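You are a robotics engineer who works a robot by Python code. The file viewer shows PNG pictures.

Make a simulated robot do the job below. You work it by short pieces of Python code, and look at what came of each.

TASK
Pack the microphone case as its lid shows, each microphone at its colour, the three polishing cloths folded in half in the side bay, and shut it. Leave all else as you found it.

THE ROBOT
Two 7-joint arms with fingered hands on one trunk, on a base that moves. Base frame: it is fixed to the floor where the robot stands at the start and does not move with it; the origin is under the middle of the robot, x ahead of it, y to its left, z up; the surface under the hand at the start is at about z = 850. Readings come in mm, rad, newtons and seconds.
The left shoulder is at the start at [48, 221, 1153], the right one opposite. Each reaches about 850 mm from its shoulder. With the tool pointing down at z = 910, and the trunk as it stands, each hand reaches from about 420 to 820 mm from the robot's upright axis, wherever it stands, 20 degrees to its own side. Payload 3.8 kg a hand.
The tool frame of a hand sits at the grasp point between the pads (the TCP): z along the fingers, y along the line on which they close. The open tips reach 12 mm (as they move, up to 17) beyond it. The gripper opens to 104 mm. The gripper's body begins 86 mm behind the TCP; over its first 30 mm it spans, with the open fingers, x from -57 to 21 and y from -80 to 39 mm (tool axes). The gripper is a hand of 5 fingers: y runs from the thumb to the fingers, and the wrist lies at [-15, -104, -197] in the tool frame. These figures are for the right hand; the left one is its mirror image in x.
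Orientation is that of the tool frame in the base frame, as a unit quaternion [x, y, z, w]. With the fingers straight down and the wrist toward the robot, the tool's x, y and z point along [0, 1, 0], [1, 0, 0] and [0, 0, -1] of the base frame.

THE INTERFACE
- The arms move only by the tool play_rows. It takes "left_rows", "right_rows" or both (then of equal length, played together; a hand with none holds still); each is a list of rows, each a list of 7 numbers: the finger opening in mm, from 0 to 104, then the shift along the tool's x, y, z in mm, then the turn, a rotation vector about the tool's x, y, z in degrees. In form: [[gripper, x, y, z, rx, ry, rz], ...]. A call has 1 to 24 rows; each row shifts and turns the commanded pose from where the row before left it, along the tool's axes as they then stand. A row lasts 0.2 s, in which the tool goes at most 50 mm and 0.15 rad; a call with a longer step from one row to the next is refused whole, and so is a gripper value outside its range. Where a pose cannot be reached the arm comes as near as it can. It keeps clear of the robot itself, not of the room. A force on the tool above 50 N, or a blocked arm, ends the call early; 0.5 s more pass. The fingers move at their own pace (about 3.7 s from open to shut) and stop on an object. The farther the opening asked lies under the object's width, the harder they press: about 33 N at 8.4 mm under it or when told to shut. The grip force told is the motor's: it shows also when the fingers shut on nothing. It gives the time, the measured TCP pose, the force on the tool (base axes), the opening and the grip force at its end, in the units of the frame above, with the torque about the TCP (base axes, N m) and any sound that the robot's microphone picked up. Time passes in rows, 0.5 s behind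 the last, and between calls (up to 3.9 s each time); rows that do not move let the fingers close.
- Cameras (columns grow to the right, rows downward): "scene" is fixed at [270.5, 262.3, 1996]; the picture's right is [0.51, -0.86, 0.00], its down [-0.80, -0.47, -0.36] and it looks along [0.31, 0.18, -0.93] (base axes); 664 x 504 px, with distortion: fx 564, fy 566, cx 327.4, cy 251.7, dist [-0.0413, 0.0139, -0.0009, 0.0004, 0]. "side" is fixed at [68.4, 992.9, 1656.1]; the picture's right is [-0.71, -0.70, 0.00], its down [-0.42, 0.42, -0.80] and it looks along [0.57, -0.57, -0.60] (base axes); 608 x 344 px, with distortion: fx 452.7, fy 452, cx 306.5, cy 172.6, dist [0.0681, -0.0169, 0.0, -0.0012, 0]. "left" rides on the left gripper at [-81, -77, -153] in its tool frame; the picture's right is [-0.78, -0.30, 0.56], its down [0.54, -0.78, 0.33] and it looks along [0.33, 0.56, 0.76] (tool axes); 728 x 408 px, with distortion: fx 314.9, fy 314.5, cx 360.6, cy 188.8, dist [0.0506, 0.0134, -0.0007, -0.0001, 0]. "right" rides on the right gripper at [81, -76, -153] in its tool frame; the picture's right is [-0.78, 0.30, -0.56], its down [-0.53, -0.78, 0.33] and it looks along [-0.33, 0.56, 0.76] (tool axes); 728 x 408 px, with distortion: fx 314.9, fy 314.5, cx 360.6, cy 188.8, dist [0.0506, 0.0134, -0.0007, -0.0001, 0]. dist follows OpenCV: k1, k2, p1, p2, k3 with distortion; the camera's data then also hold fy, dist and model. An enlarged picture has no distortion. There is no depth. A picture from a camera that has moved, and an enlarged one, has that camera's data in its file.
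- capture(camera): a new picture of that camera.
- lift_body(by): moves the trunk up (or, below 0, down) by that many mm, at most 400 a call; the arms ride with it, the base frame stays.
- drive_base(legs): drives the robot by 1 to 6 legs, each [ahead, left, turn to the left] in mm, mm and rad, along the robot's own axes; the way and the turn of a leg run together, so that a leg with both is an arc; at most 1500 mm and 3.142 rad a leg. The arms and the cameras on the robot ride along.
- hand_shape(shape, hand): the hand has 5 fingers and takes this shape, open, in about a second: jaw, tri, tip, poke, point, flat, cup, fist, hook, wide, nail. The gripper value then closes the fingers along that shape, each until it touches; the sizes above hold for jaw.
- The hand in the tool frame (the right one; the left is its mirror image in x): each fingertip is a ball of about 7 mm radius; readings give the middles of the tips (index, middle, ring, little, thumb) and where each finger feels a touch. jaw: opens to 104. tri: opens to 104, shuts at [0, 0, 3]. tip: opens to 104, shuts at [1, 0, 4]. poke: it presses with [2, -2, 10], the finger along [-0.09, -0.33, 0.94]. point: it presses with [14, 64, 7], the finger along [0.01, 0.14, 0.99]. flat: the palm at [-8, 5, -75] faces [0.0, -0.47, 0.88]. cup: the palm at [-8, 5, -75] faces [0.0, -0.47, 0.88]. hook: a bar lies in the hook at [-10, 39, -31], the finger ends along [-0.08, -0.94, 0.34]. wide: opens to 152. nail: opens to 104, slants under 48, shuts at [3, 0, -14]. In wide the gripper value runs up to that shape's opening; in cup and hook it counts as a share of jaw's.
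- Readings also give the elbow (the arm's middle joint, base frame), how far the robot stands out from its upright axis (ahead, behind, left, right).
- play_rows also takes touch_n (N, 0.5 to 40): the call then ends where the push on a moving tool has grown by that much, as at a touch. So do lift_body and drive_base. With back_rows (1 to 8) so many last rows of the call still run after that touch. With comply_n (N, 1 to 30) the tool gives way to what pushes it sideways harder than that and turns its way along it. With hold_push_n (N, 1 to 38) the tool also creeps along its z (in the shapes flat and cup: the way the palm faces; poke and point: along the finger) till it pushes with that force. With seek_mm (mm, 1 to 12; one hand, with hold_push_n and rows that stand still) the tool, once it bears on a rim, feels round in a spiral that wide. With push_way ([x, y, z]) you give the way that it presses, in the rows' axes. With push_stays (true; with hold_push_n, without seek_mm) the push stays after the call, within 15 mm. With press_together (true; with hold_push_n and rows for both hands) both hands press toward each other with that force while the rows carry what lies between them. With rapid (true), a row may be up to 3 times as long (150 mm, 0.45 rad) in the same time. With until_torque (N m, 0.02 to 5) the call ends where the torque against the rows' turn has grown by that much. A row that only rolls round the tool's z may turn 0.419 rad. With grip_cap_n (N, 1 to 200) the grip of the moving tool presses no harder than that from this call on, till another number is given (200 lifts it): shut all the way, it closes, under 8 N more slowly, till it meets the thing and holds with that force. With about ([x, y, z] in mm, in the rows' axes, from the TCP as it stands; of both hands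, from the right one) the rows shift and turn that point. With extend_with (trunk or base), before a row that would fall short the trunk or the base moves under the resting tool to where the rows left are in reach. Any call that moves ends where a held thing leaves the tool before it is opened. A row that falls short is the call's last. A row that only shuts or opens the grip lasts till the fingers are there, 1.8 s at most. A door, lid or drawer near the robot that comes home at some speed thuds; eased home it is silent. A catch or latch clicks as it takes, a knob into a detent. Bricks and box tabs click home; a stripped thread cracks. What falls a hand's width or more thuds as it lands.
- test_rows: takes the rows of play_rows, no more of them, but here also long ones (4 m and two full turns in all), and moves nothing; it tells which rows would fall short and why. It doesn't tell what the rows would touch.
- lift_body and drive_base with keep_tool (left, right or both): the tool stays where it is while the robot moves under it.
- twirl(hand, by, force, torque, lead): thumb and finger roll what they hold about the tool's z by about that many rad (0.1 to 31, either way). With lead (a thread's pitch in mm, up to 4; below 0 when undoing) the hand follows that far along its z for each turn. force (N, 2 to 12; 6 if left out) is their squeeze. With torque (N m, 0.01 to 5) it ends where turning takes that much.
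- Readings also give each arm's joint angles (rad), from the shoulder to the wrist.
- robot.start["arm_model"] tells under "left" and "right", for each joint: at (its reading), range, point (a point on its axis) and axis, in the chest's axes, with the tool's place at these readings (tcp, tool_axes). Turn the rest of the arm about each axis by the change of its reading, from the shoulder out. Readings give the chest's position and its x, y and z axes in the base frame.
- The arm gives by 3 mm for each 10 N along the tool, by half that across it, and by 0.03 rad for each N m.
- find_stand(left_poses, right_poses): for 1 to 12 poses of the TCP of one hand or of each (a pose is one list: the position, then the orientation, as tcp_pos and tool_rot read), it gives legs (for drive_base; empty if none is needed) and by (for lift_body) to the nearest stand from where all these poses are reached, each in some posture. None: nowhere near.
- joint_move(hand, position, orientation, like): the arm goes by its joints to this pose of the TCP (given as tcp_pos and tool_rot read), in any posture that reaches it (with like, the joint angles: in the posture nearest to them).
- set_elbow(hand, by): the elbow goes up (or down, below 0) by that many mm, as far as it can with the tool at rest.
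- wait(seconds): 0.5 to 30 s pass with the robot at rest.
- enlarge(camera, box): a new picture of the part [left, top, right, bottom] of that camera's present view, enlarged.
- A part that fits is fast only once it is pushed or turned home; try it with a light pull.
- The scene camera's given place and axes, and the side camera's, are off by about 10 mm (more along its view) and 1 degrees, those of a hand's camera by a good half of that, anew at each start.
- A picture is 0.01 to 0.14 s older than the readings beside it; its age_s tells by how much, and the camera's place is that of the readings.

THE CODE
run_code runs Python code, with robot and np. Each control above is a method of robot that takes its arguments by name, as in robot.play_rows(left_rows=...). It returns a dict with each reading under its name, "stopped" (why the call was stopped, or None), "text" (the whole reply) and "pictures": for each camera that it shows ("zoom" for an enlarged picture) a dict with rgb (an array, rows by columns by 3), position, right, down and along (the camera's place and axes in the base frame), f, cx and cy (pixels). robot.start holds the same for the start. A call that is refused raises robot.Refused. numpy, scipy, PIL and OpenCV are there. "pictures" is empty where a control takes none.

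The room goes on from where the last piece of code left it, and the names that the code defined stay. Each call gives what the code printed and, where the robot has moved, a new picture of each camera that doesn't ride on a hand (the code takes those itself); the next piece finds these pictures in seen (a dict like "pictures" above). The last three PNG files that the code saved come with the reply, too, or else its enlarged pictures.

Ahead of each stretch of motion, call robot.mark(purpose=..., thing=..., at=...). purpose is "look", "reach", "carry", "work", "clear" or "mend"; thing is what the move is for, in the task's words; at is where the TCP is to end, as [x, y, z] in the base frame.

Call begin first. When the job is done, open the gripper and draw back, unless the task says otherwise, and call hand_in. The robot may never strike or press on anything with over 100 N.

Request:
begin()

```text
The code runs in /workdir/runs/start0.
time_s: 0.0
left_tcp_pos: [324.0, 345.6, 1250.0]
left_tool_rot: [0.706, 0.708, 0.001, -0.004]
left_wrist_force: [0.0, 0.0, 0.0]
left_wrist_torque: [0.0, 0.0, 0.0]
left_width: 103.7
left_grasp_force: 0.0
left_shape: jaw
left_fingertips: [[-6.3, 58.2, 2.6], [10.6, 59.3, 4.1], [28.6, 60.2, 0.2], [43.3, 56.2, -18.9], [0.1, -58.4, 1.8]]
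left_joint angles: [0.894, 1.874, 0.152, 2.073, 1.962, -1.66, 0.522]
left_elbow: [7.0, 498.0, 1240.2]
right_tcp_pos: [428.7, 49.7, 1228.7]
right_tool_rot: [0.709, 0.705, 0.003, 0.002]
right_wrist_force: [0.0, 0.0, 0.0]
right_wrist_torque: [0.0, 0.0, 0.0]
right_width: 103.7
right_grasp_force: 0.0
right_shape: jaw
right_fingertips: [[5.5, 57.9, 2.6], [-11.0, 59.3, 4.0], [-28.2, 59.2, -0.2], [-42.0, 57.1, -19.8], [0.0, -59.3, 2.0]]
right_joint angles: [2.314, 0.286, -1.384, 1.66, -1.599, 1.749, -1.77]
right_elbow: [282.0, -276.2, 1323.0]
trunk travel left (down, up): [-231.0, 225.0]
robot x, y, heading: [-0.1, -3.7, -0.005]
stands out: [500.0, 320.0, 570.0, 340.0]
chest position: [9.1, -0.1, 1158.6]
chest axes: [[0.991, 0.0, -0.1341], [0.0, 1.0, -0.0001], [0.1341, 0.0001, 0.991]]
at 0 s; pictures: scene, side
```

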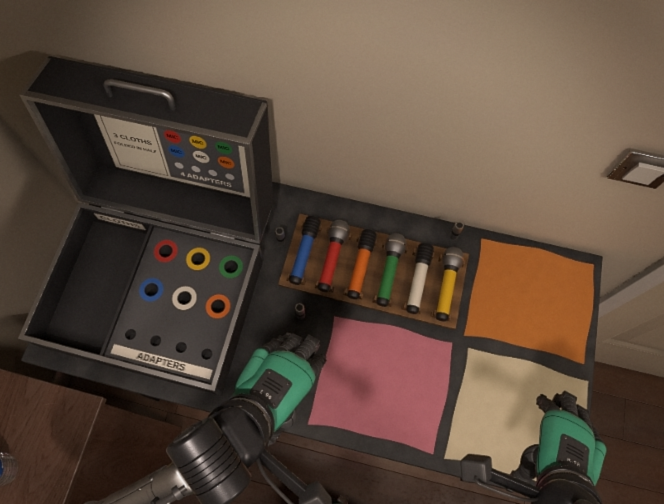

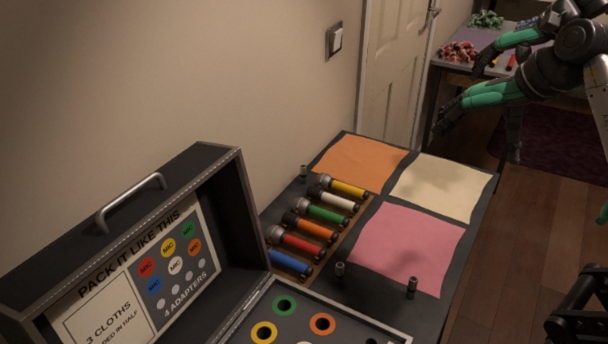

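```python
import json
print(robot.start.keys())
print({k:v for k,v in robot.start['pictures']['scene'].items() if k!='rgb'})
print(robot.start['arm_model'])
a=robot.enlarge(camera='scene',box=[10,40,290,252])
b=robot.enlarge(camera='scene',box=[10,190,290,402])
c=robot.enlarge(camera='scene',box=[260,180,500,362])
print(a['text'])
print({k:v for k,v in a['pictures']['zoom'].items() if k!='rgb'}, a['pictures']['zoom']['rgb'].shape)
```

```text
dict_keys(['stopped', 'text', 'time_s', 'left_tcp_pos', 'left_tool_rot', 'left_wrist_force', 'left_wrist_torque', 'left_width', 'left_grasp_force', 'left_shape', 'left_fingertips', 'left_joint angles', 'left_elbow', 'right_tcp_pos', 'right_tool_rot', 'right_wrist_force', 'right_wrist_torque', 'right_width', 'right_grasp_force', 'right_shape', 'right_fingertips', 'right_joint angles', 'right_elbow', 'trunk travel left (down, up)', 'robot x, y, heading', 'stands out', 'chest position', 'chest axes', 'pictures', 'arm_model'])
{'position': array([ 270.5,  262.3, 1996. ]), 'right': array([ 0.5069, -0.862 ,  0.    ]), 'down': array([-0.8041, -0.4729, -0.3602]), 'along': array([ 0.3105,  0.1826, -0.9329]), 'f': 564.0, 'cx': 327.4, 'cy': 251.7, 'fy': 566.0, 'dist': array([-0.0413,  0.0139, -0.0009,  0.0004,  0.    ]), 'model': 'radial', 'age_s': 0.1}
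{'left': {'at': [0.89291, 1.87483, 0.15202, 2.07275, 1.96192, -1.65894, 0.52203], 'range': [[-1.15192, 2.96706], [-0.40143, 2.56563], [-2.56563, 2.56563], [0.03491, 2.51327], [-2.86234, 2.86234], [-2.00713, 2.00713], [-3.00197, 3.00197]], 'point': [[39.8, 152.0, 0.3], [39.8, 221.0, 0.3], [19.3, 304.6, 16.7], [-13.3, 498.3, 80.6], [46.3, 470.0, 167.4], [170.5, 358.7, 315.5], [209.0, 359.1, 276.2]], 'axis': [[0.0, -1.0, -0.0001], [0.627, -0.0001, 0.779], [0.2332, -0.9541, -0.1878], [0.8297, 0.296, -0.4733], [-0.5568, 0.4989, -0.6641], [-0.353, -0.8659, -0.3545], [-0.7, -0.0071, 0.7141]], 'slides': [False, False, False, False, False, False, False], 'tcp': [299.6, 345.3, 133.3], 'tool_axes': [[-0.0036, 1.0, 0.0063], [0.9916, 0.0028, 0.1293], [0.1292, 0.0067, -0.9916]]}, 'right': {'at': [2.31361, 0.28658, -1.38422, 1.65928, -1.59855, 1.74899, -1.76941], 'range': [[-1.15192, 2.96706], [-0.40143, 2.56563], [-2.56563, 2.56563], [0.03491, 2.51327], [-2.86234, 2.86234], [-2.00713, 2.00713], [-3.00197, 3.00197]], 'point': [[39.8, -152.2, 0.2], [39.8, -221.2, 0.2], [101.7, -246.0, 57.1], [248.4, -275.9, 199.3], [271.1, -180.6, 247.2], [274.8, 34.3, 306.5], [313.7, 34.3, 267.7]], 'axis': [[0.0, -1.0, -0.0001], [0.6764, 0.0001, -0.7365], [0.7065, -0.2828, 0.6488], [-0.7033, -0.1781, 0.6882], [0.0163, 0.9638, 0.2661], [-0.691, 0.2032, -0.6938], [0.7084, -0.001, -0.7058]], 'slides': [False, False, False, False, False, False, False], 'tcp': [406.0, 49.3, 126.0], 'tool_axes': [[0.0049, 1.0, 0.0035], [0.99, -0.0054, 0.141], [0.141, 0.0027, -0.99]]}}
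2.33 times; it has an f, cx and cy of its own
{'position': array([ 270.5,  262.3, 1996. ]), 'right': array([ 0.5069, -0.862 ,  0.    ]), 'down': array([-0.8041, -0.4729, -0.3602]), 'along': array([ 0.3105,  0.1826, -0.9329]), 'f': 1312.8, 'cx': 751.0, 'cy': 500.8, 'age_s': 0.1} (504, 664, 3)
at 0 s; pictures: 002_zoom.png, 003_zoom.png, 004_zoom.png
```

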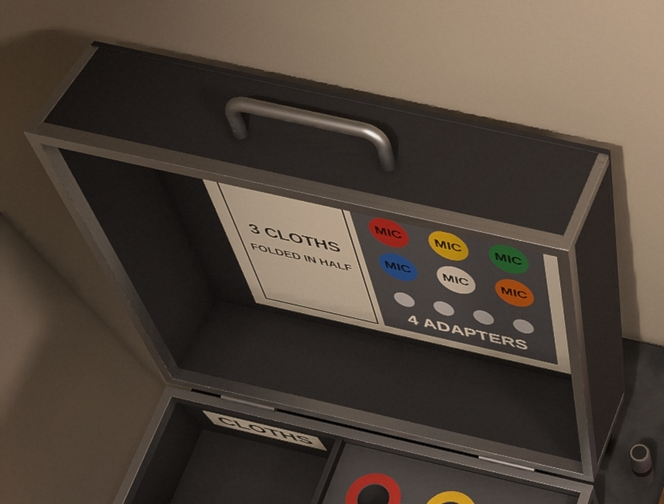

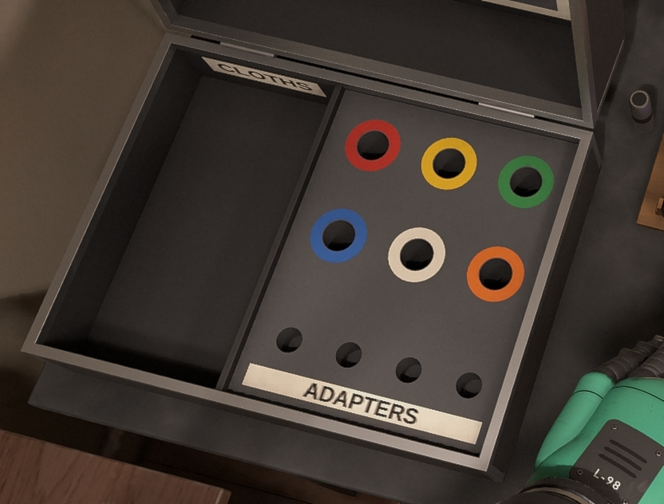

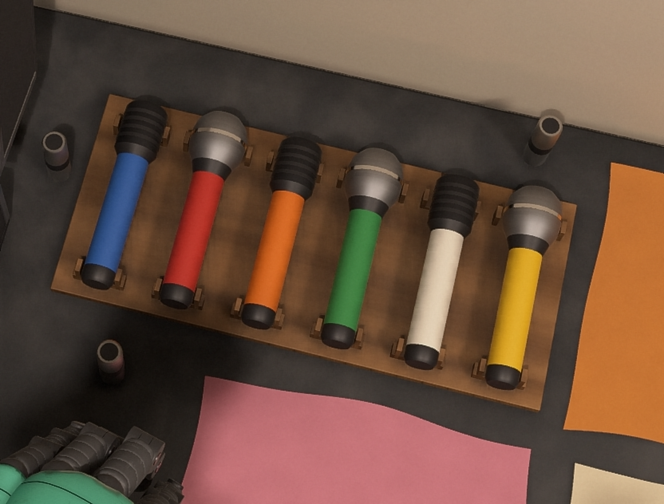

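```python
from PIL import Image
import cv2
def save(p,name,scale=1):
    im=Image.fromarray(p['rgb'])
    if scale!=1: im=im.resize((int(im.width*scale),int(im.height*scale)),Image.LANCZOS)
    im.save(name)
L=robot.capture(camera='left'); R=robot.capture(camera='right')
L0=L['pictures']['left']; R0=R['pictures']['right']
save(L0,'l0.png',1.5); save(R0,'r0.png',1.5)
s=robot.enlarge(camera='side',box=[230,130,500,344]); 
save(s['pictures']['zoom'],'s0.png',1.5)
print({k:v for k,v in L0.items() if k!='rgb'})
```

```text
{'position': array([ 248.5,  263.2, 1401.4]), 'right': array([-0.2959, -0.7731, -0.561 ]), 'down': array([-0.7802,  0.5345, -0.325 ]), 'along': array([ 0.5511,  0.3415, -0.7613]), 'f': 314.9, 'cx': 360.6, 'cy': 188.8, 'fy': 314.5, 'dist': array([ 0.0506,  0.0134, -0.0007, -0.0001,  0.    ]), 'model': 'radial', 'age_s': 0.049}
at 0 s; pictures: l0.png, r0.png, s0.png
```

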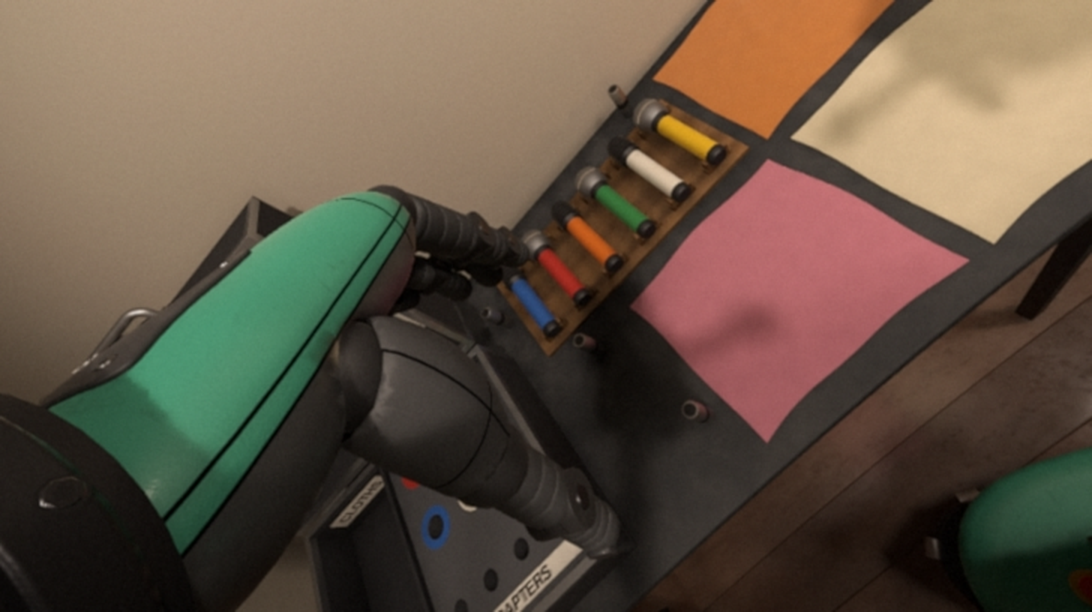

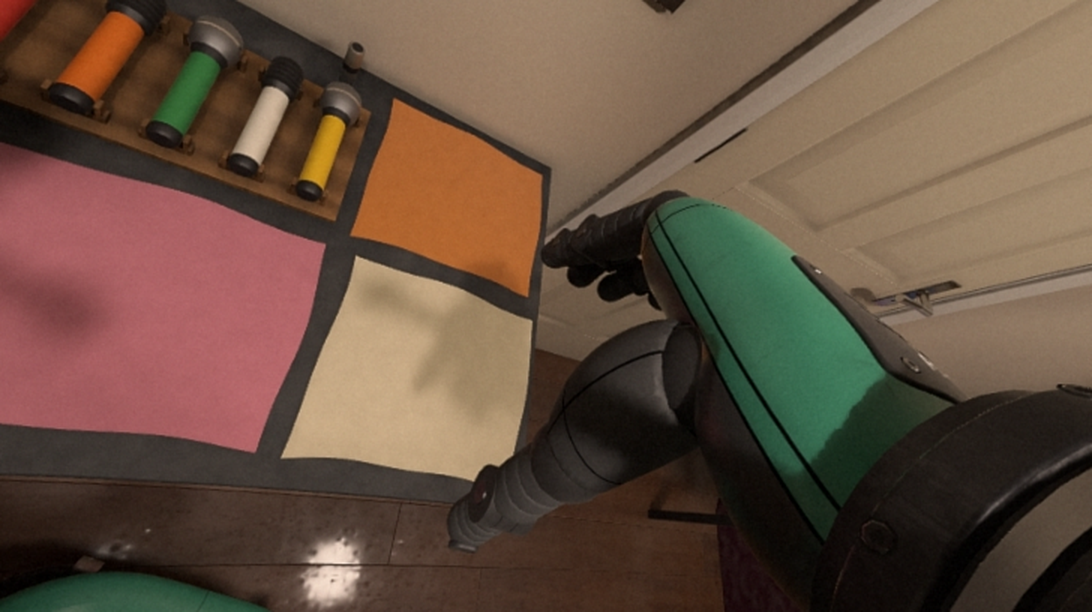

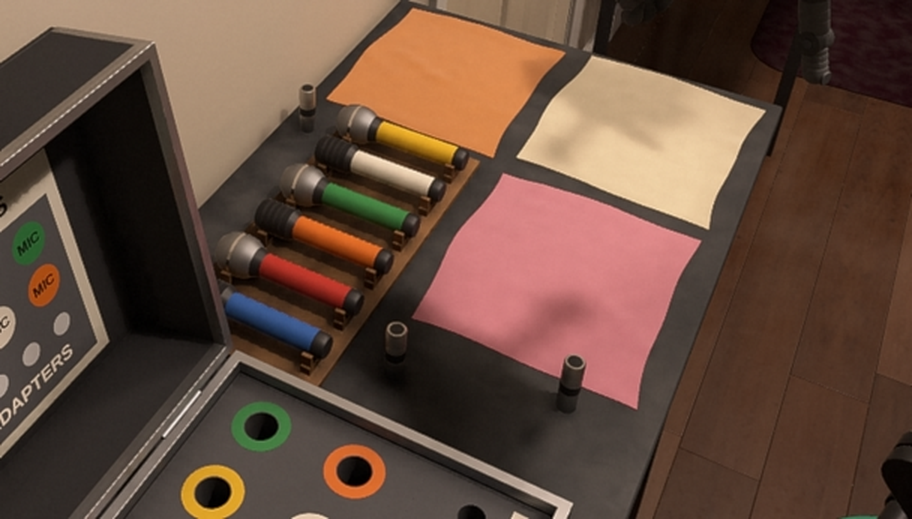

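```python
from scipy.spatial.transform import Rotation as Rot
from scipy.optimize import least_squares
from PIL import ImageDraw
np.set_printoptions(precision=1,suppress=True,linewidth=160)
def Kof(p): return np.array([[p['f'],0,p['cx']],[0,p.get('fy',p['f']),p['cy']],[0,0,1.]])
def Dof(p): return np.array(p.get('dist',np.zeros(5)),float)
def Rof(p): return np.array([p['right'],p['down'],p['along']],float)
def ray(p,uv):
    n=cv2.undistortPoints(np.array([[uv]],float),Kof(p),Dof(p))[0,0]
    d=Rof(p).T@np.array([n[0],n[1],1.]); return np.array(p['position'],float),d/np.linalg.norm(d)
def onz(p,uv,z):
    o,d=ray(p,uv); return o+d*(z-o[2])/d[2]
def proj(p,X):
    X=np.atleast_2d(np.array(X,float)); c=(X-np.array(p['position']))@Rof(p).T
    uv,_=cv2.projectPoints(c,np.zeros(3),np.zeros(3),Kof(p),Dof(p)); return uv[:,0,:].squeeze()
def tri(obs):
    A=np.zeros((3,3));b=np.zeros(3);rs=[]
    for p,uv in obs:
        o,d=ray(p,uv);M=np.eye(3)-np.outer(d,d);A+=M;b+=M@o;rs.append((o,M))
    X=np.linalg.solve(A,b); return X,[round(float(np.linalg.norm(M@(X-o))),1) for o,M in rs]
def zoom(cam,box): return robot.enlarge(camera=cam,box=box)['pictures']['zoom']
Z={}
Z['sc_case']=b['pictures']['zoom'];Z['sc_lid']=a['pictures']['zoom'];Z['sc_mic']=c['pictures']['zoom'];Z['sd_all']=s['pictures']['zoom']
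SC0=robot.start['pictures']['scene'];SD0=robot.start['pictures']['side']
Z['sd_case']=zoom('side',[200,230,420,344]); save(Z['sd_case'],'a.png',2)
Z['sd_mic']=zoom('side',[250,150,400,290]); save(Z['sd_mic'],'b.png',2)
Z['sd_lid']=zoom('side',[0,130,300,344]); save(Z['sd_lid'],'c.png',2)
for k in Z: print(k,Z[k]['rgb'].shape,Z[k]['f'])
```

```text
sc_case (504, 664, 3) 1314.3
sc_lid (504, 664, 3) 1312.8
sc_mic (504, 664, 3) 1553.2
sd_all (346, 608, 3) 736.2
sd_case (346, 608, 3) 1257.0
sd_mic (346, 608, 3) 1120.5
sd_lid (346, 608, 3) 735.6
at 0 s; pictures: a.png, b.png, c.png
```

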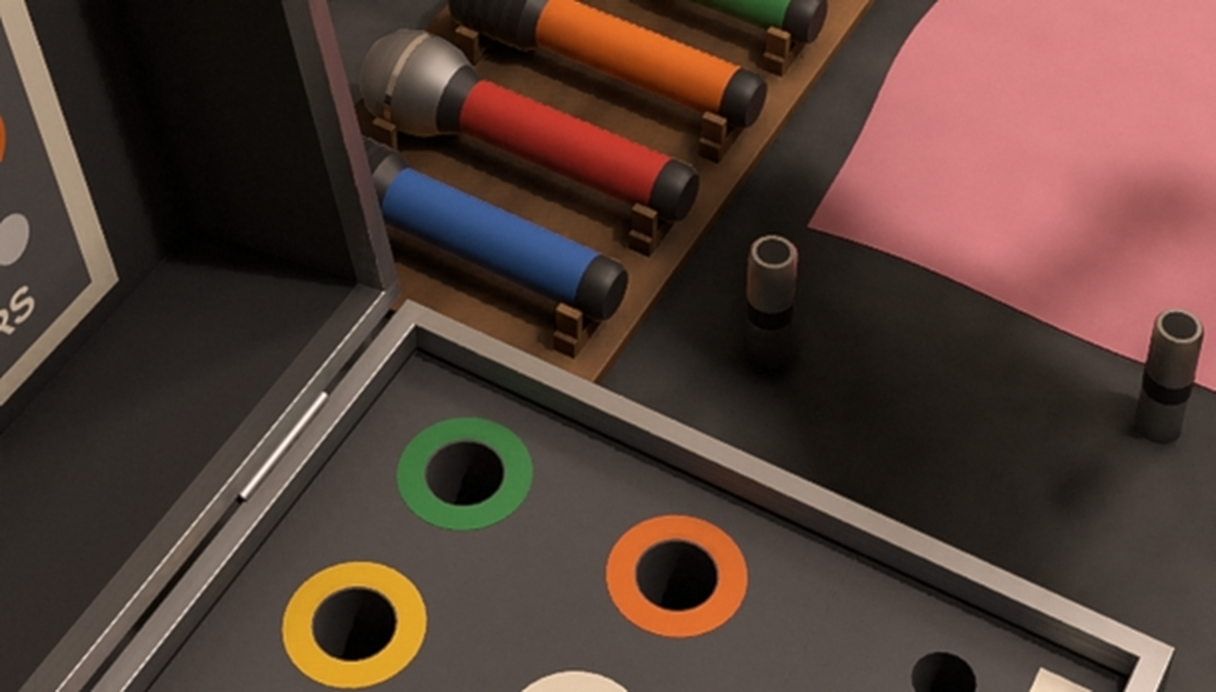

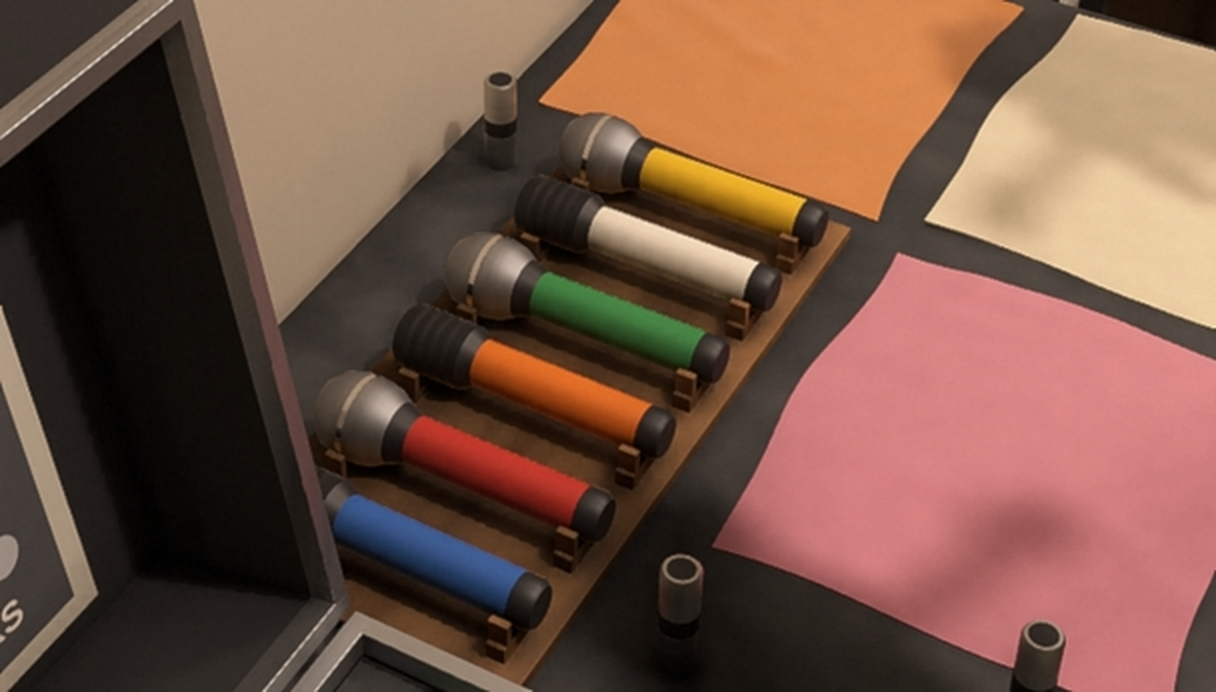

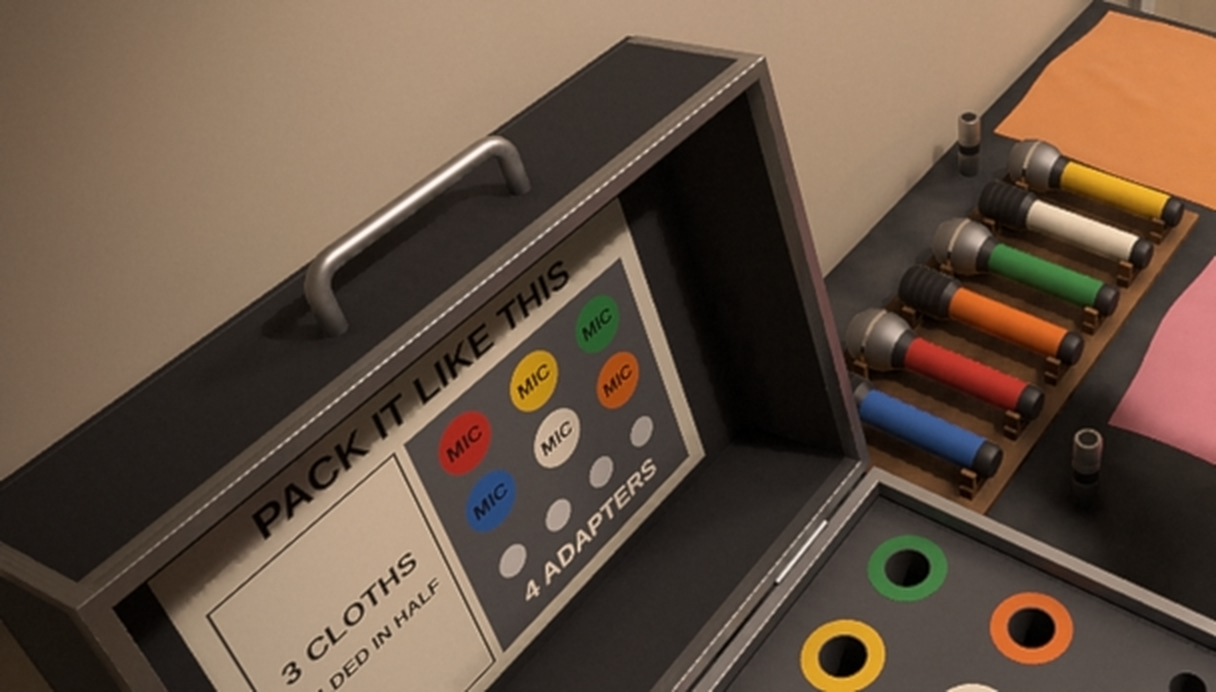

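```python
Z['sc_cl']=zoom('scene',[290,220,620,470]); save(Z['sc_cl'],'a.png',2)
Z['l0a']=zoom('left',[300,30,660,310]); save(Z['l0a'],'b.png',2)
Z['r0a']=zoom('right',[0,0,400,330]); save(Z['r0a'],'c.png',2)
for k in Z: print(k,Z[k]['rgb'].shape,Z[k]['f'])
```

```text
sc_case (504, 664, 3) 1314.3
sc_lid (504, 664, 3) 1312.8
sc_mic (504, 664, 3) 1553.2
sd_all (346, 608, 3) 736.2
sd_case (346, 608, 3) 1257.0
sd_mic (346, 608, 3) 1120.5
sd_lid (346, 608, 3) 735.6
sc_cl (504, 664, 3) 1118.7
l0a (409, 728, 3) 465.0
r0a (409, 728, 3) 396.0
at 0 s; pictures: a.png, b.png, c.png
```

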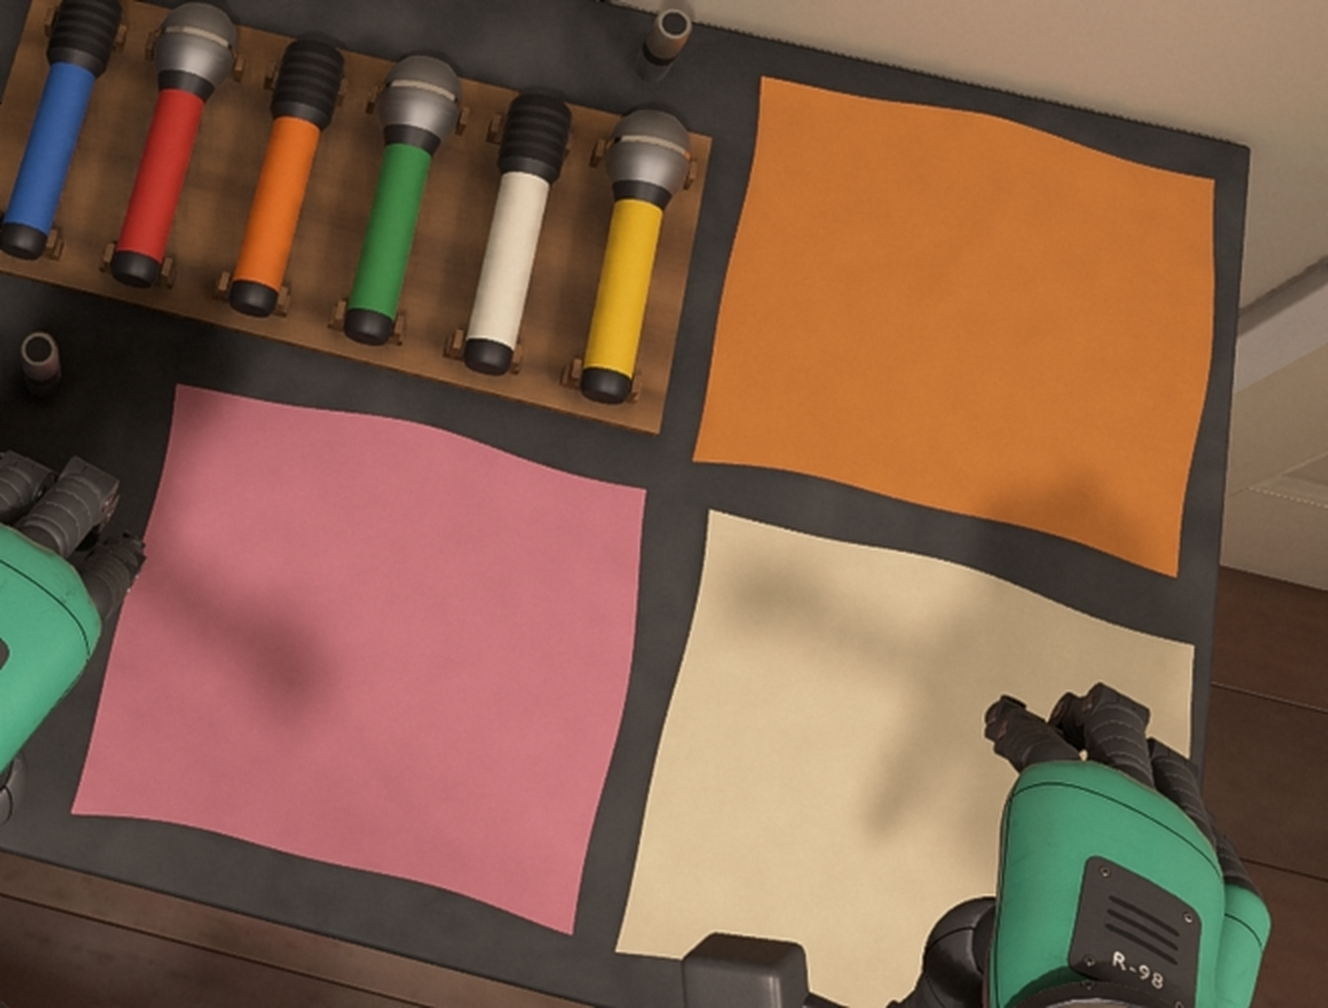

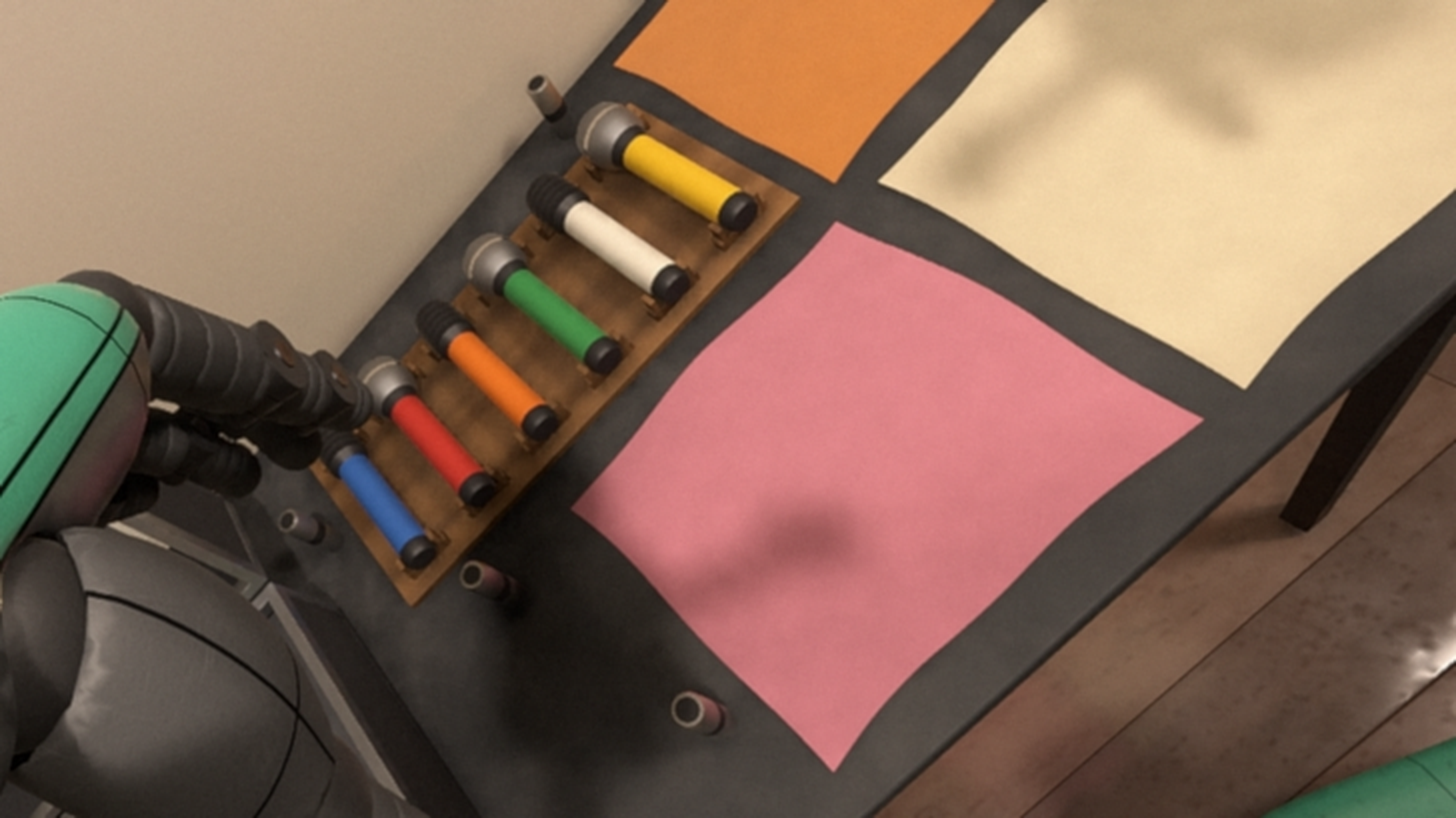

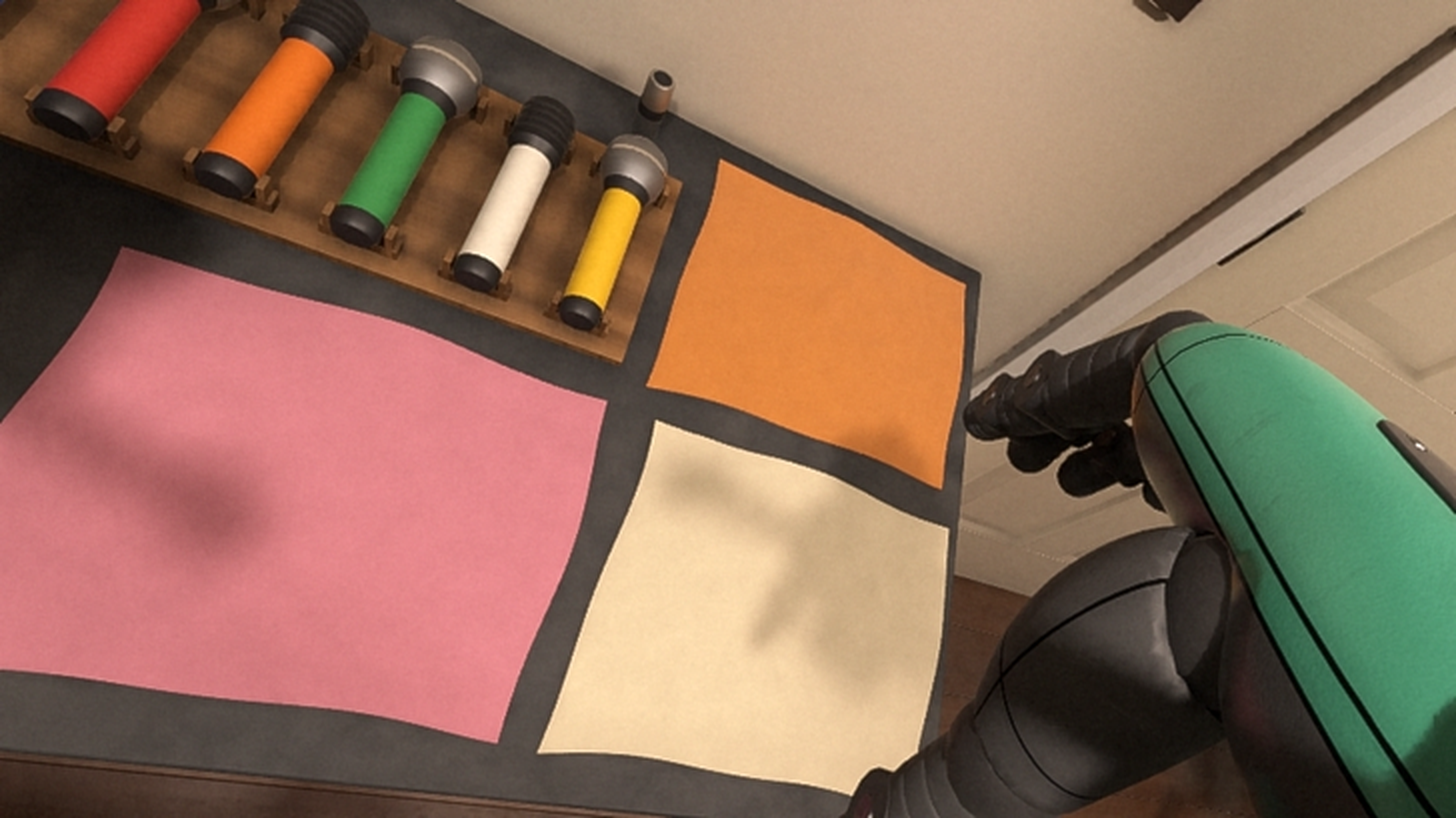

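```python
def sc(d,s): return {k:((v[0]+.5)/s-.5,(v[1]+.5)/s-.5) for k,v in d.items()}
OBS=[('scene','sc_cl',sc(dict(P_FL=(177,385),P_FR=(646,490),P_NL=(72,813),P_NR=(573,935),C_FL=(709,510),C_FR=(1194,646),C_NL=(615,951),O_FL=(762,76),O_FR=(1214,180),O_NL=(693,460),O_NR=(1176,576),tray_NR=(658,433),tray_FR=(711,137),ad1=(674,23),ad2=(39,349),tabFR=(1249,148)),2)),
('left','l0a',sc(dict(P_FL=(572,509),P_FR=(836,221),P_NL=(834,772),P_NR=(1204,420),C_FL=(878,181),C_NL=(1245,389),O_FL=(614,66),O_NL=(836,183),tray_NR=(801,197),tray_NL=(412,604),ad1=(538,84),ad2=(472,574),ad3=(686,709),ad4=(289,520)),2)),
('right','r0a',sc(dict(P_FL=(122,247),P_FR=(606,401),P_NR=(498,743),C_FL=(656,421),C_FR=(948,529),C_NL=(537,753),O_FL=(721,159),O_FR=(966,285),O_NL=(647,386),O_NR=(941,489),tray_NR=(622,362),tray_FR=(682,181),ad1=(661,79),tabFR=(980,273)),2)),
('side','sd_mic',sc(dict(O_FL=(540,102),O_NL=(878,220),O_NR=(1024,7),C_FL=(925,221),C_FR=(1078,16),P_FR=(898,254),P_FL=(713,546),tray_NR=(850,229),ad1=(500,79),ad2=(682,569),ad3=(1042,635)),2)),
('side','sd_all',sc(dict(O_FR=(412,9),P_NR=(701,240),P_NL=(638,408),C_NL=(709,229)),1.5)),
('side','sd_case',sc(dict(green=(465,473),orange=(677,576),yellow=(354,624),h4=(943,678),caseNR=(1173,650)),2)),
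('scene','sc_case',dict(yellow=(449,163),green=(526,181),orange=(495,274),h4=(469,385),caseNR=(488,471))),
('scene','sc_mic',dict(ad4=(54,142),tray_NL=(51,288))),
('side','sd_lid',sc(dict(lidR=(765,57),l_red=(465,442),l_green=(598,323),l_orange=(618,379),l_blue=(490,500)),2)),
('scene','sc_lid',dict(lidR=(569,249),l_red=(388,232),l_green=(508,259),l_orange=(514,293),l_blue=(398,266))),
]
def corr(p,c):
    # c: position shift in camera axes (mm), rotation in camera axes (deg)
    q=dict(p); R=Rof(p); U,_,Vt=np.linalg.svd(R); R=U@Vt
    q['position']=np.array(p['position'])+R.T@c[:3]
    R2=Rot.from_rotvec(np.radians(c[3:])).as_matrix().T@R
    q['right'],q['down'],q['along']=R2; return q
cams=['scene','side','left','right']
names=sorted({k for _,_,d in OBS for k in d})
X0=np.array([tri([(Z[z],d[n]) for _,z,d in OBS if n in d])[0] for n in names])
def res(x):
    C=x[:24].reshape(4,6);X=x[24:-1].reshape(-1,3);r=[]
    for cam,z,d in OBS:
        p=corr(Z[z],C[cams.index(cam)])
        ks=list(d);uv=proj(p,[X[names.index(k)] for k in ks]).reshape(-1,2)
        r+=list(((uv-np.array([d[k] for k in ks]))/0.7).ravel())
    for i in range(4):
        s=1 if i<2 else .55
        r+=list(C[i]/(s*np.array([6,6,10,.6,.6,.6])))
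    for n in names:
        if n[:2] in('P_','C_','O_'): r.append((X[names.index(n)][2]-x[-1])/0.7)
    r.append((x[-1]-851)/5)
    return np.array(r)
sol=least_squares(res,np.r_[np.zeros(24),X0.ravel(),851],loss='soft_l1')
CC={c:sol.x[:24].reshape(4,6)[i] for i,c in enumerate(cams)}
PT={n:sol.x[24:-1].reshape(-1,3)[i] for i,n in enumerate(names)}
np.set_printoptions(precision=2)
print(CC,sol.x[-1],np.sqrt(np.mean(sol.fun**2)),np.abs(sol.fun).max())
np.set_printoptions(precision=1)
for n in names: print(n,PT[n],X0[names.index(n)])
```

```text
{'scene': array([-1.32,  2.02,  4.27,  0.22,  0.17,  0.37]), 'side': array([-1.83, -5.22,  3.67,  0.03, -0.64, -0.53]), 'left': array([-0.38,  0.16, -3.07,  0.39, -0.09,  0.15]), 'right': array([-0.06, -0.11, -0.41, -0.1 , -0.36, -1.03])} 847.9313686855032 0.46513103672147127 3.112071480073727
C_FL [618.5 132.  848.1] [612.7 131.8 851.8]
C_FR [ 677.8 -108.   847.7] [ 670.7 -110.   849.1]
C_NL [401.5  81.2 848. ] [398.4  79.6 842.9]
O_FL [853.3 208.9 848.2] [842.6 208.1 856.6]
O_FR [920.9 -29.3 847.8] [909.7 -30.7 855.6]
O_NL [637.7 150.2 847.9] [631.8 149.8 851.3]
O_NR [706.5 -88.  848.2] [697.4 -88.3 854. ]
P_FL [538.9 402.  847.5] [535.8 400.9 848.1]
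P_FR [611.6 165.1 847.9] [606.4 164.6 850.7]
P_NL [325.1 339.  848. ] [318.9 337.8 843.3]
P_NR [398.  102.1 847.8] [395.1 100.6 842.5]
ad1 [828.2 265.  906.1] [819.  263.2 912.1]
ad2 [506.5 464.2 905.1] [499.3 463.  905.2]
ad3 [373.4 381.  904.7] [365.2 380.4 903. ]
ad4 [626.7 585.7 904.9] [623.8 587.6 900.6]
caseNR [286.3 513.5 927.3] [278.5 512.3 920.9]
green [507.7 626.9 915.3] [500.  625.6 914.3]
h4 [336.4 568.8 915.8] [328.8 567.9 910.7]
l_blue [ 628.9  814.8 1031.7] [ 619.9  812.5 1034.5]
l_green [ 663.3  717.7 1073.6] [ 654.3  715.5 1075.9]
l_orange [ 656.4  715.7 1031.9] [ 647.5  713.6 1034.1]
l_red [ 635.2  816.5 1073.7] [ 626.2  814.1 1076.4]
lidR [ 625.6  611.5 1224.4] [ 617.5  609.4 1225.1]
orange [425.1 603.4 915.3] [417.6 602.4 912.4]
tabFR [947.8 -39.1 848.2] [939.6 -37.7 863. ]
tray_FR [801.7 218.4 857.9] [794.  215.9 876.5]
tray_NL [538.7 538.5 852.8] [534.9 538.5 851.4]
tray_NR [640.5 172.2 852.5] [634.7 171.7 856. ]
yellow [488.2 694.6 915.3] [480.5 693.6 914.5]
at 0 s; pictures: none, as the robot has not moved
```

```python
def cz(k):
    cam={'sc':'scene','sd':'side','l0':'left','r0':'right'}[k[:2]]
    return corr(Z[k],CC[cam])
v=PT['yellow']-PT['green'];print(np.degrees(np.arctan2(-v[0],v[1])))
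v=PT['tray_NL']-PT['tray_NR'];print(np.degrees(np.arctan2(-v[0],v[1])))
TH=np.radians(15.8)
U=np.array([np.cos(TH),np.sin(TH),0]);V=np.array([-np.sin(TH),np.cos(TH),0]);W=np.array([0,0,1.])
def T(X): X=np.array(X,float);return np.array([X@U,X@V,X[2]])
def B(u,v,z): return U*u+V*v+W*z
for n in names: print(n,T(PT[n]))
p=cz('sc_case')
HO={}
for n,uv in dict(red=(373,145),yellow=(449,163),green=(526,181),blue=(339,235),white=(416,254),orange=(495,274),h1=(289,339),h2=(348,355),h3=(409,370),h4=(469,385)).items():
    HO[n]=onz(p,uv,915.4);print(n,HO[n],T(HO[n]))
for n,uv in dict(NR=(488,471),NL=(22,350),FR=(593,130),FL=(168,33),iNL=(40,343),iFL=(172,43),divN=(219,387),divF=(335,88)).items():
    print(n,T(onz(p,uv,927.3)))
for n,uv in dict(bayFL=(197,85),bayNL=(89,340),tabNL=(28,402)).items():
    print(n,T(onz(p,uv,855)),T(onz(p,uv,848)))
print('C_NR',T(onz(cz('sd_all'),(765/1.5,111/1.5),848)))
p=cz('sc_cl');print('table near edge',T(onz(p,(0,851/2),848)),T(onz(p,(600/2,1000/2),848)),'far',T(onz(p,(610/2,2),848)))
Z['sc_m1']=zoom('scene',[275,205,385,305]); save(Z['sc_m1'],'a.png',1.5)
Z['sc_m2']=zoom('scene',[370,215,480,330]); save(Z['sc_m2'],'b.png',1.5)
Z['sc_h']=zoom('scene',[115,235,255,370]); save(Z['sc_h'],'c.png',1.5)
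```

```text
16.07744003091323
15.532708005675143
C_FL [631.1 -41.4 848.1]
C_FR [ 622.8 -288.5  847.7]
C_NL [408.4 -31.2 848. ]
O_FL [878.  -31.3 848.2]
O_FR [ 878.1 -279.   847.8]
O_NL [654.5 -29.1 847.9]
O_NR [ 655.9 -277.   848.2]
P_FL [628.  240.1 847.5]
P_FR [633.5  -7.7 847.9]
P_NL [405.2 237.7 848. ]
P_NR [410.8 -10.1 847.8]
ad1 [869.1  29.5 906.1]
ad2 [613.8 308.8 905.1]
ad3 [463.  264.9 904.7]
ad4 [762.5 392.9 904.9]
caseNR [415.3 416.1 927.3]
green [659.2 465.  915.3]
h4 [478.5 455.7 915.8]
l_blue [ 827.   612.8 1031.7]
l_green [ 833.6  510.  1073.6]
l_orange [ 826.5  510.  1031.9]
l_red [ 833.6  612.7 1073.7]
lidR [ 768.5  418.1 1224.4]
orange [573.3 464.8 915.3]
tabFR [ 901.3 -295.7  848.2]
tray_FR [830.9  -8.2 857.9]
tray_NL [665.  371.4 852.8]
tray_NR [663.2  -8.7 852.5]
yellow [658.9 535.5 915.3]
red [468.6 762.1 915.4] [658.4 605.7 915.4]
yellow [488.2 694.6 915.4] [658.8 535.4 915.4]
green [507.9 627.  915.4] [659.5 465.  915.4]
blue [386.7 738.3 915.4] [573.1 605.1 915.4]
white [405.9 671.4 915.4] [573.4 535.5 915.4]
orange [425.  603.3 915.4] [573.2 464.8 915.4]
h1 [292.8 720.1 915.4] [477.8 613.1 915.4]
h2 [306.5 669.6 915.4] [477.2 560.8 915.4]
h3 [321.5 618.6 915.4] [477.8 507.7 915.4]
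h4 [336.  568.8 915.4] [478.2 455.8 915.4]
NR [415.4 416.1 927.3]
NL [413.7 817.  927.3]
FR [715.4 419.7 927.3]
FL [711.5 817.3 927.3]
iNL [422.7 805.2 927.3]
iFL [703.1 809.8 927.3]
divN [425.1 648.7 927.3]
divF [697.6 652.4 927.3]
bayFL [693.3 812.1 855. ] [695.5 815.9 848. ]
bayNL [441.9 807.2 855. ] [442.6 811.1 848. ]
tabNL [378.8 835.2 855. ] [379.1 839.2 848. ]
C_NR [ 400.7 -277.3  848. ]
table near edge [379.9 266.9 848. ] [385.1 -28.3 848. ] far [900.3  57.5 848. ]
at 0 s; pictures: a.png, b.png, c.png
```

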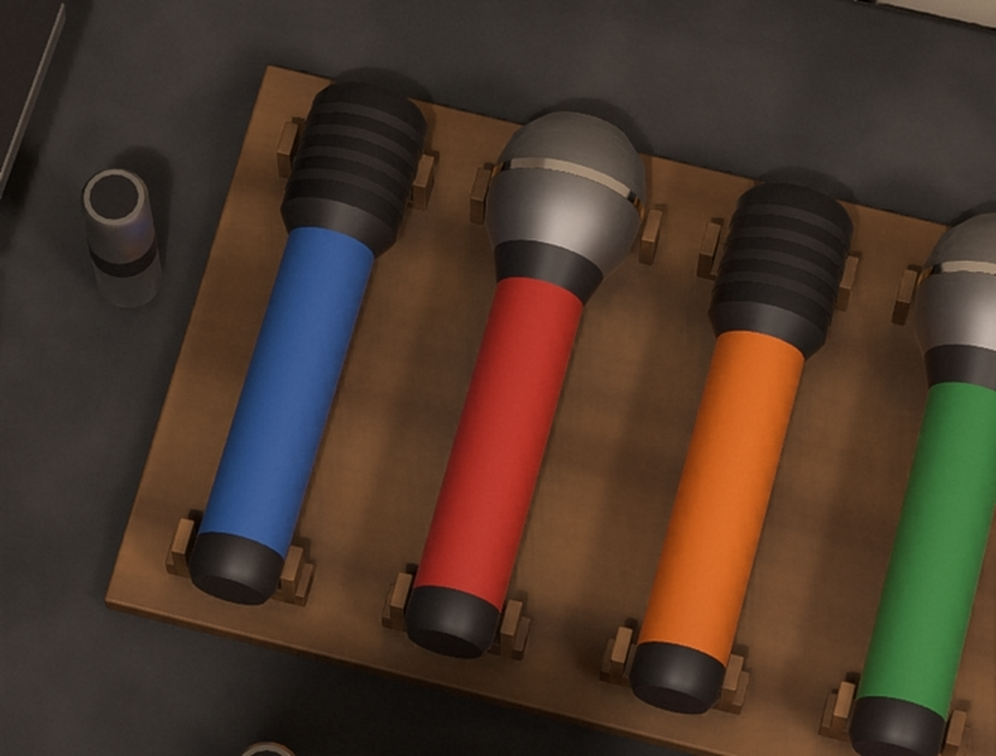

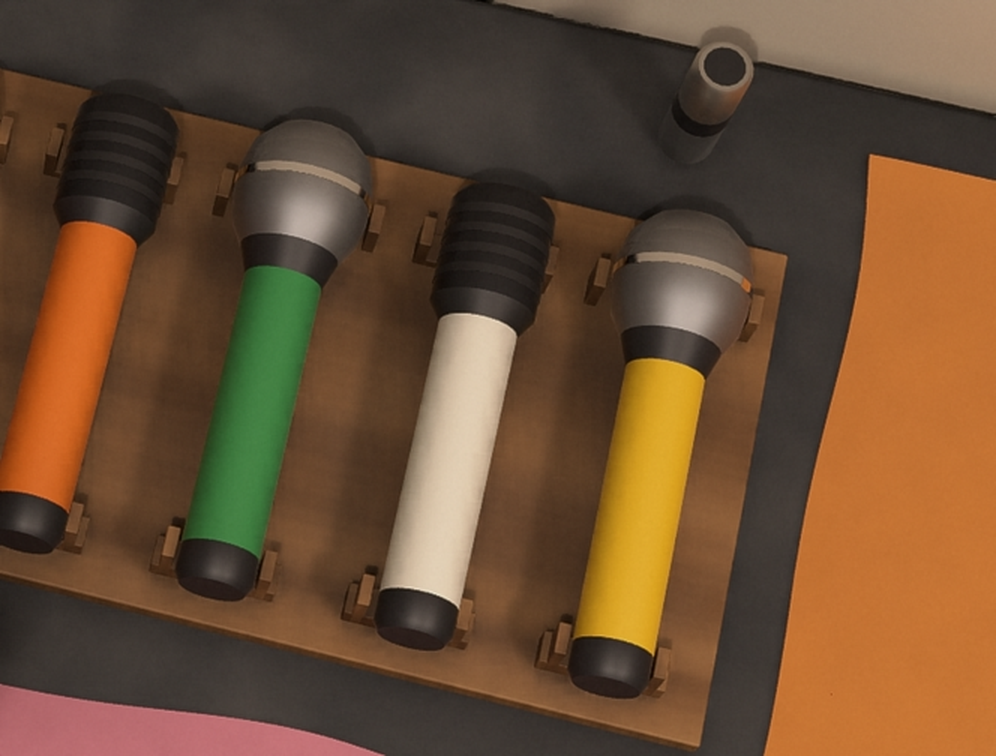

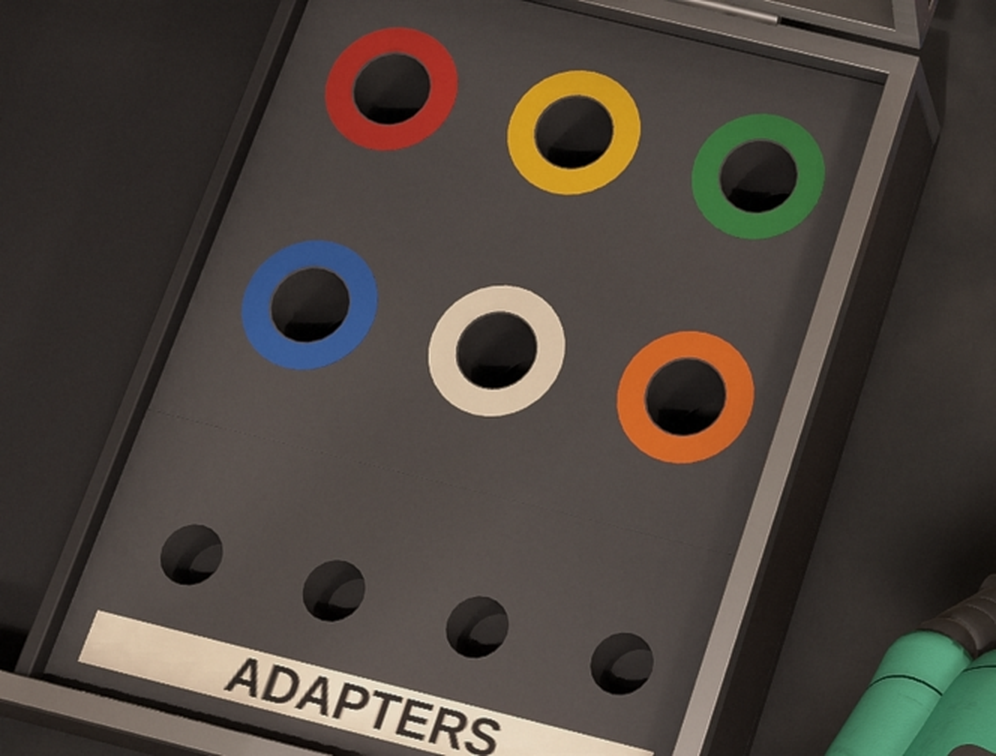

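```python
def s15(u,v,s=1.5): return ((u+.5)/s-.5,(v+.5)/s-.5)
p1=cz('sc_m1');p2=cz('sc_m2');ph=cz('sc_h');ps=cz('sd_mic');pl=cz('l0a');pr=cz('r0a')
print('ball red',[T(x) if i==0 else x for i,x in enumerate(tri([(p1,s15(566,193)),(ps,s15(363,418,2))]))])
print('ball green',[T(x) if i==0 else x for i,x in enumerate(tri([(p2,s15(303,191)),(ps,s15(489,277,2)),(pl,s15(494,263,2)),(pr,s15(440,77,2))]))])
print('ball yellow',[T(x) if i==0 else x for i,x in enumerate(tri([(p2,s15(683,280)),(ps,s15(599,153,2)),(pl,s15(610,135,2)),(pr,s15(634,167,2))]))])
def d(p,a,b,z,s=1.5): 
    A=T(onz(p,s15(*a,s),z));Bb=T(onz(p,s15(*b,s),z));return (A+Bb)/2,round(np.linalg.norm(A-Bb),1)
zz=880
print('red ball',d(p1,(487,180),(646,208),zz))
print('blue',d(p1,(288,236),(375,256),zz),d(p1,(199,534),(287,556),zz),d(p1,(297,140),(420,165),zz))
print('red',d(p1,(497,282),(583,304),zz),d(p1,(414,588),(502,610),zz))
print('orange',d(p1,(718,338),(805,358),zz),d(p1,(638,645),(726,664),zz))
print('green',d(p2,(245,271),(322,289),zz),d(p2,(185,542),(262,559),zz))
print('white',d(p2,(439,318),(517,335),zz),d(p2,(381,592),(459,608),zz))
print('yellow',d(p2,(627,364),(705,378),zz),d(p2,(575,639),(655,654),zz))
print('tail',T(onz(p1,s15(447,640),zz)),T(onz(p1,s15(230,587),zz)),'top',T(onz(p1,s15(372,86),zz)))
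print('hole',d(ph,(457,342),(536,358),915.4),d(ph,(646,389),(725,405),915.4),'ad hole',d(ph,(591,657),(652,670),915.4),d(ph,(447,621),(508,633),915.4))
print('adapter',d(p1,(83,190),(148,202),905),d(p2,(699,61),(754,70),905))
for n,uv in dict(red=(392,89),yellow=(574,132),green=(759,176),blue=(310,305),white=(496,350),orange=(686,397),h1=(191,554),h2=(334,591),h3=(477,627),h4=(622,663)).items():
    HO[n]=onz(ph,s15(*uv),915.4);print(n,T(HO[n]))
pL=cz('sc_lid');pS=cz('sd_lid')
for n,a_,b_ in [('lid backR',(610,152),(632,37)),('handle R',(381,133),(503,146)),('handle L',(235,105),(318,271)),('hbase R',(388,166),(520,187)),('hbase L',(240,134),(334,328)),('lidL',(24,132),(75,612)),('lid hingeR',(597,480),(868,463))]:
    X,e=tri([(pL,a_),(pS,s15(*b_,2))]);print(n,T(X),e)
```

```text
ball red [array([806.2, 274.7, 875.6]), [0.8, 0.8]]
ball green [array([806.2, 150.3, 875.3]), [0.4, 0.9, 1.5, 1.0]]
ball yellow [array([806.2,  25.8, 875.5]), [0.5, 0.6, 0.6, 1.2]]
red ball (array([804.9, 274.3, 880. ]), np.float64(45.7))
blue (array([773.1, 334.6, 880. ]), np.float64(25.3)) (array([681.3, 335.1, 880. ]), np.float64(25.1)) (array([802.8, 334.6, 880. ]), np.float64(35.9))
red (array([773.7, 274.2, 880. ]), np.float64(25.0)) (array([680.8, 274.2, 880. ]), np.float64(24.8))
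orange (array([772.9, 210.3, 880. ]), np.float64(24.9)) (array([680.4, 211.3, 880. ]), np.float64(24.4))
green (array([772.7, 149.9, 880. ]), np.float64(25.2)) (array([679.9, 149.5, 880. ]), np.float64(24.4))
white (array([772.5,  86.6, 880. ]), np.float64(25.2)) (array([679.3,  87.1, 880. ]), np.float64(24.4))
yellow (array([772.4,  26. , 880. ]), np.float64(24.8)) (array([679.6,  26. , 880. ]), np.float64(24.8))
tail [668.7 274.2 880. ] [668.8 335.3 880. ] top [823.9 336.2 880. ]
hole (array([573.1, 535. , 915.4]), np.float64(29.2)) (array([573.2, 464.5, 915.4]), np.float64(28.9)) ad hole (array([477.9, 456. , 915.4]), np.float64(21.7)) (array([477.6, 508. , 915.4]), np.float64(21.8))
adapter (array([762.9, 392.8, 905. ]), np.float64(18.4)) (array([869.6,  28.2, 905. ]), np.float64(17.6))
red [658.  605.7 915.4]
yellow [658.4 535.4 915.4]
green [658.8 464.7 915.4]
blue [572.5 605.3 915.4]
white [573.1 535.2 915.4]
orange [573.2 464.3 915.4]
h1 [477.3 613.  915.4]
h2 [477.3 560.3 915.4]
h3 [477.6 508.2 915.4]
h4 [478.1 455.9 915.4]
lid backR [ 862.7  418.8 1207.2] [0.0, 0.0]
handle R [ 812.4  563.5 1243.7] [1.6, 1.6]
handle L [ 810.4  669.3 1246.2] [0.6, 0.6]
hbase R [ 805.5  562.8 1219.7] [0.8, 0.8]
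hbase L [ 805.3  673.9 1219.5] [0.7, 0.7]
lidL [ 765.5  818.3 1224.6] [0.1, 0.1]
lid hingeR [719.  417.1 928.3] [0.3, 0.3]
at 0 s; pictures: none, as the robot has not moved
```

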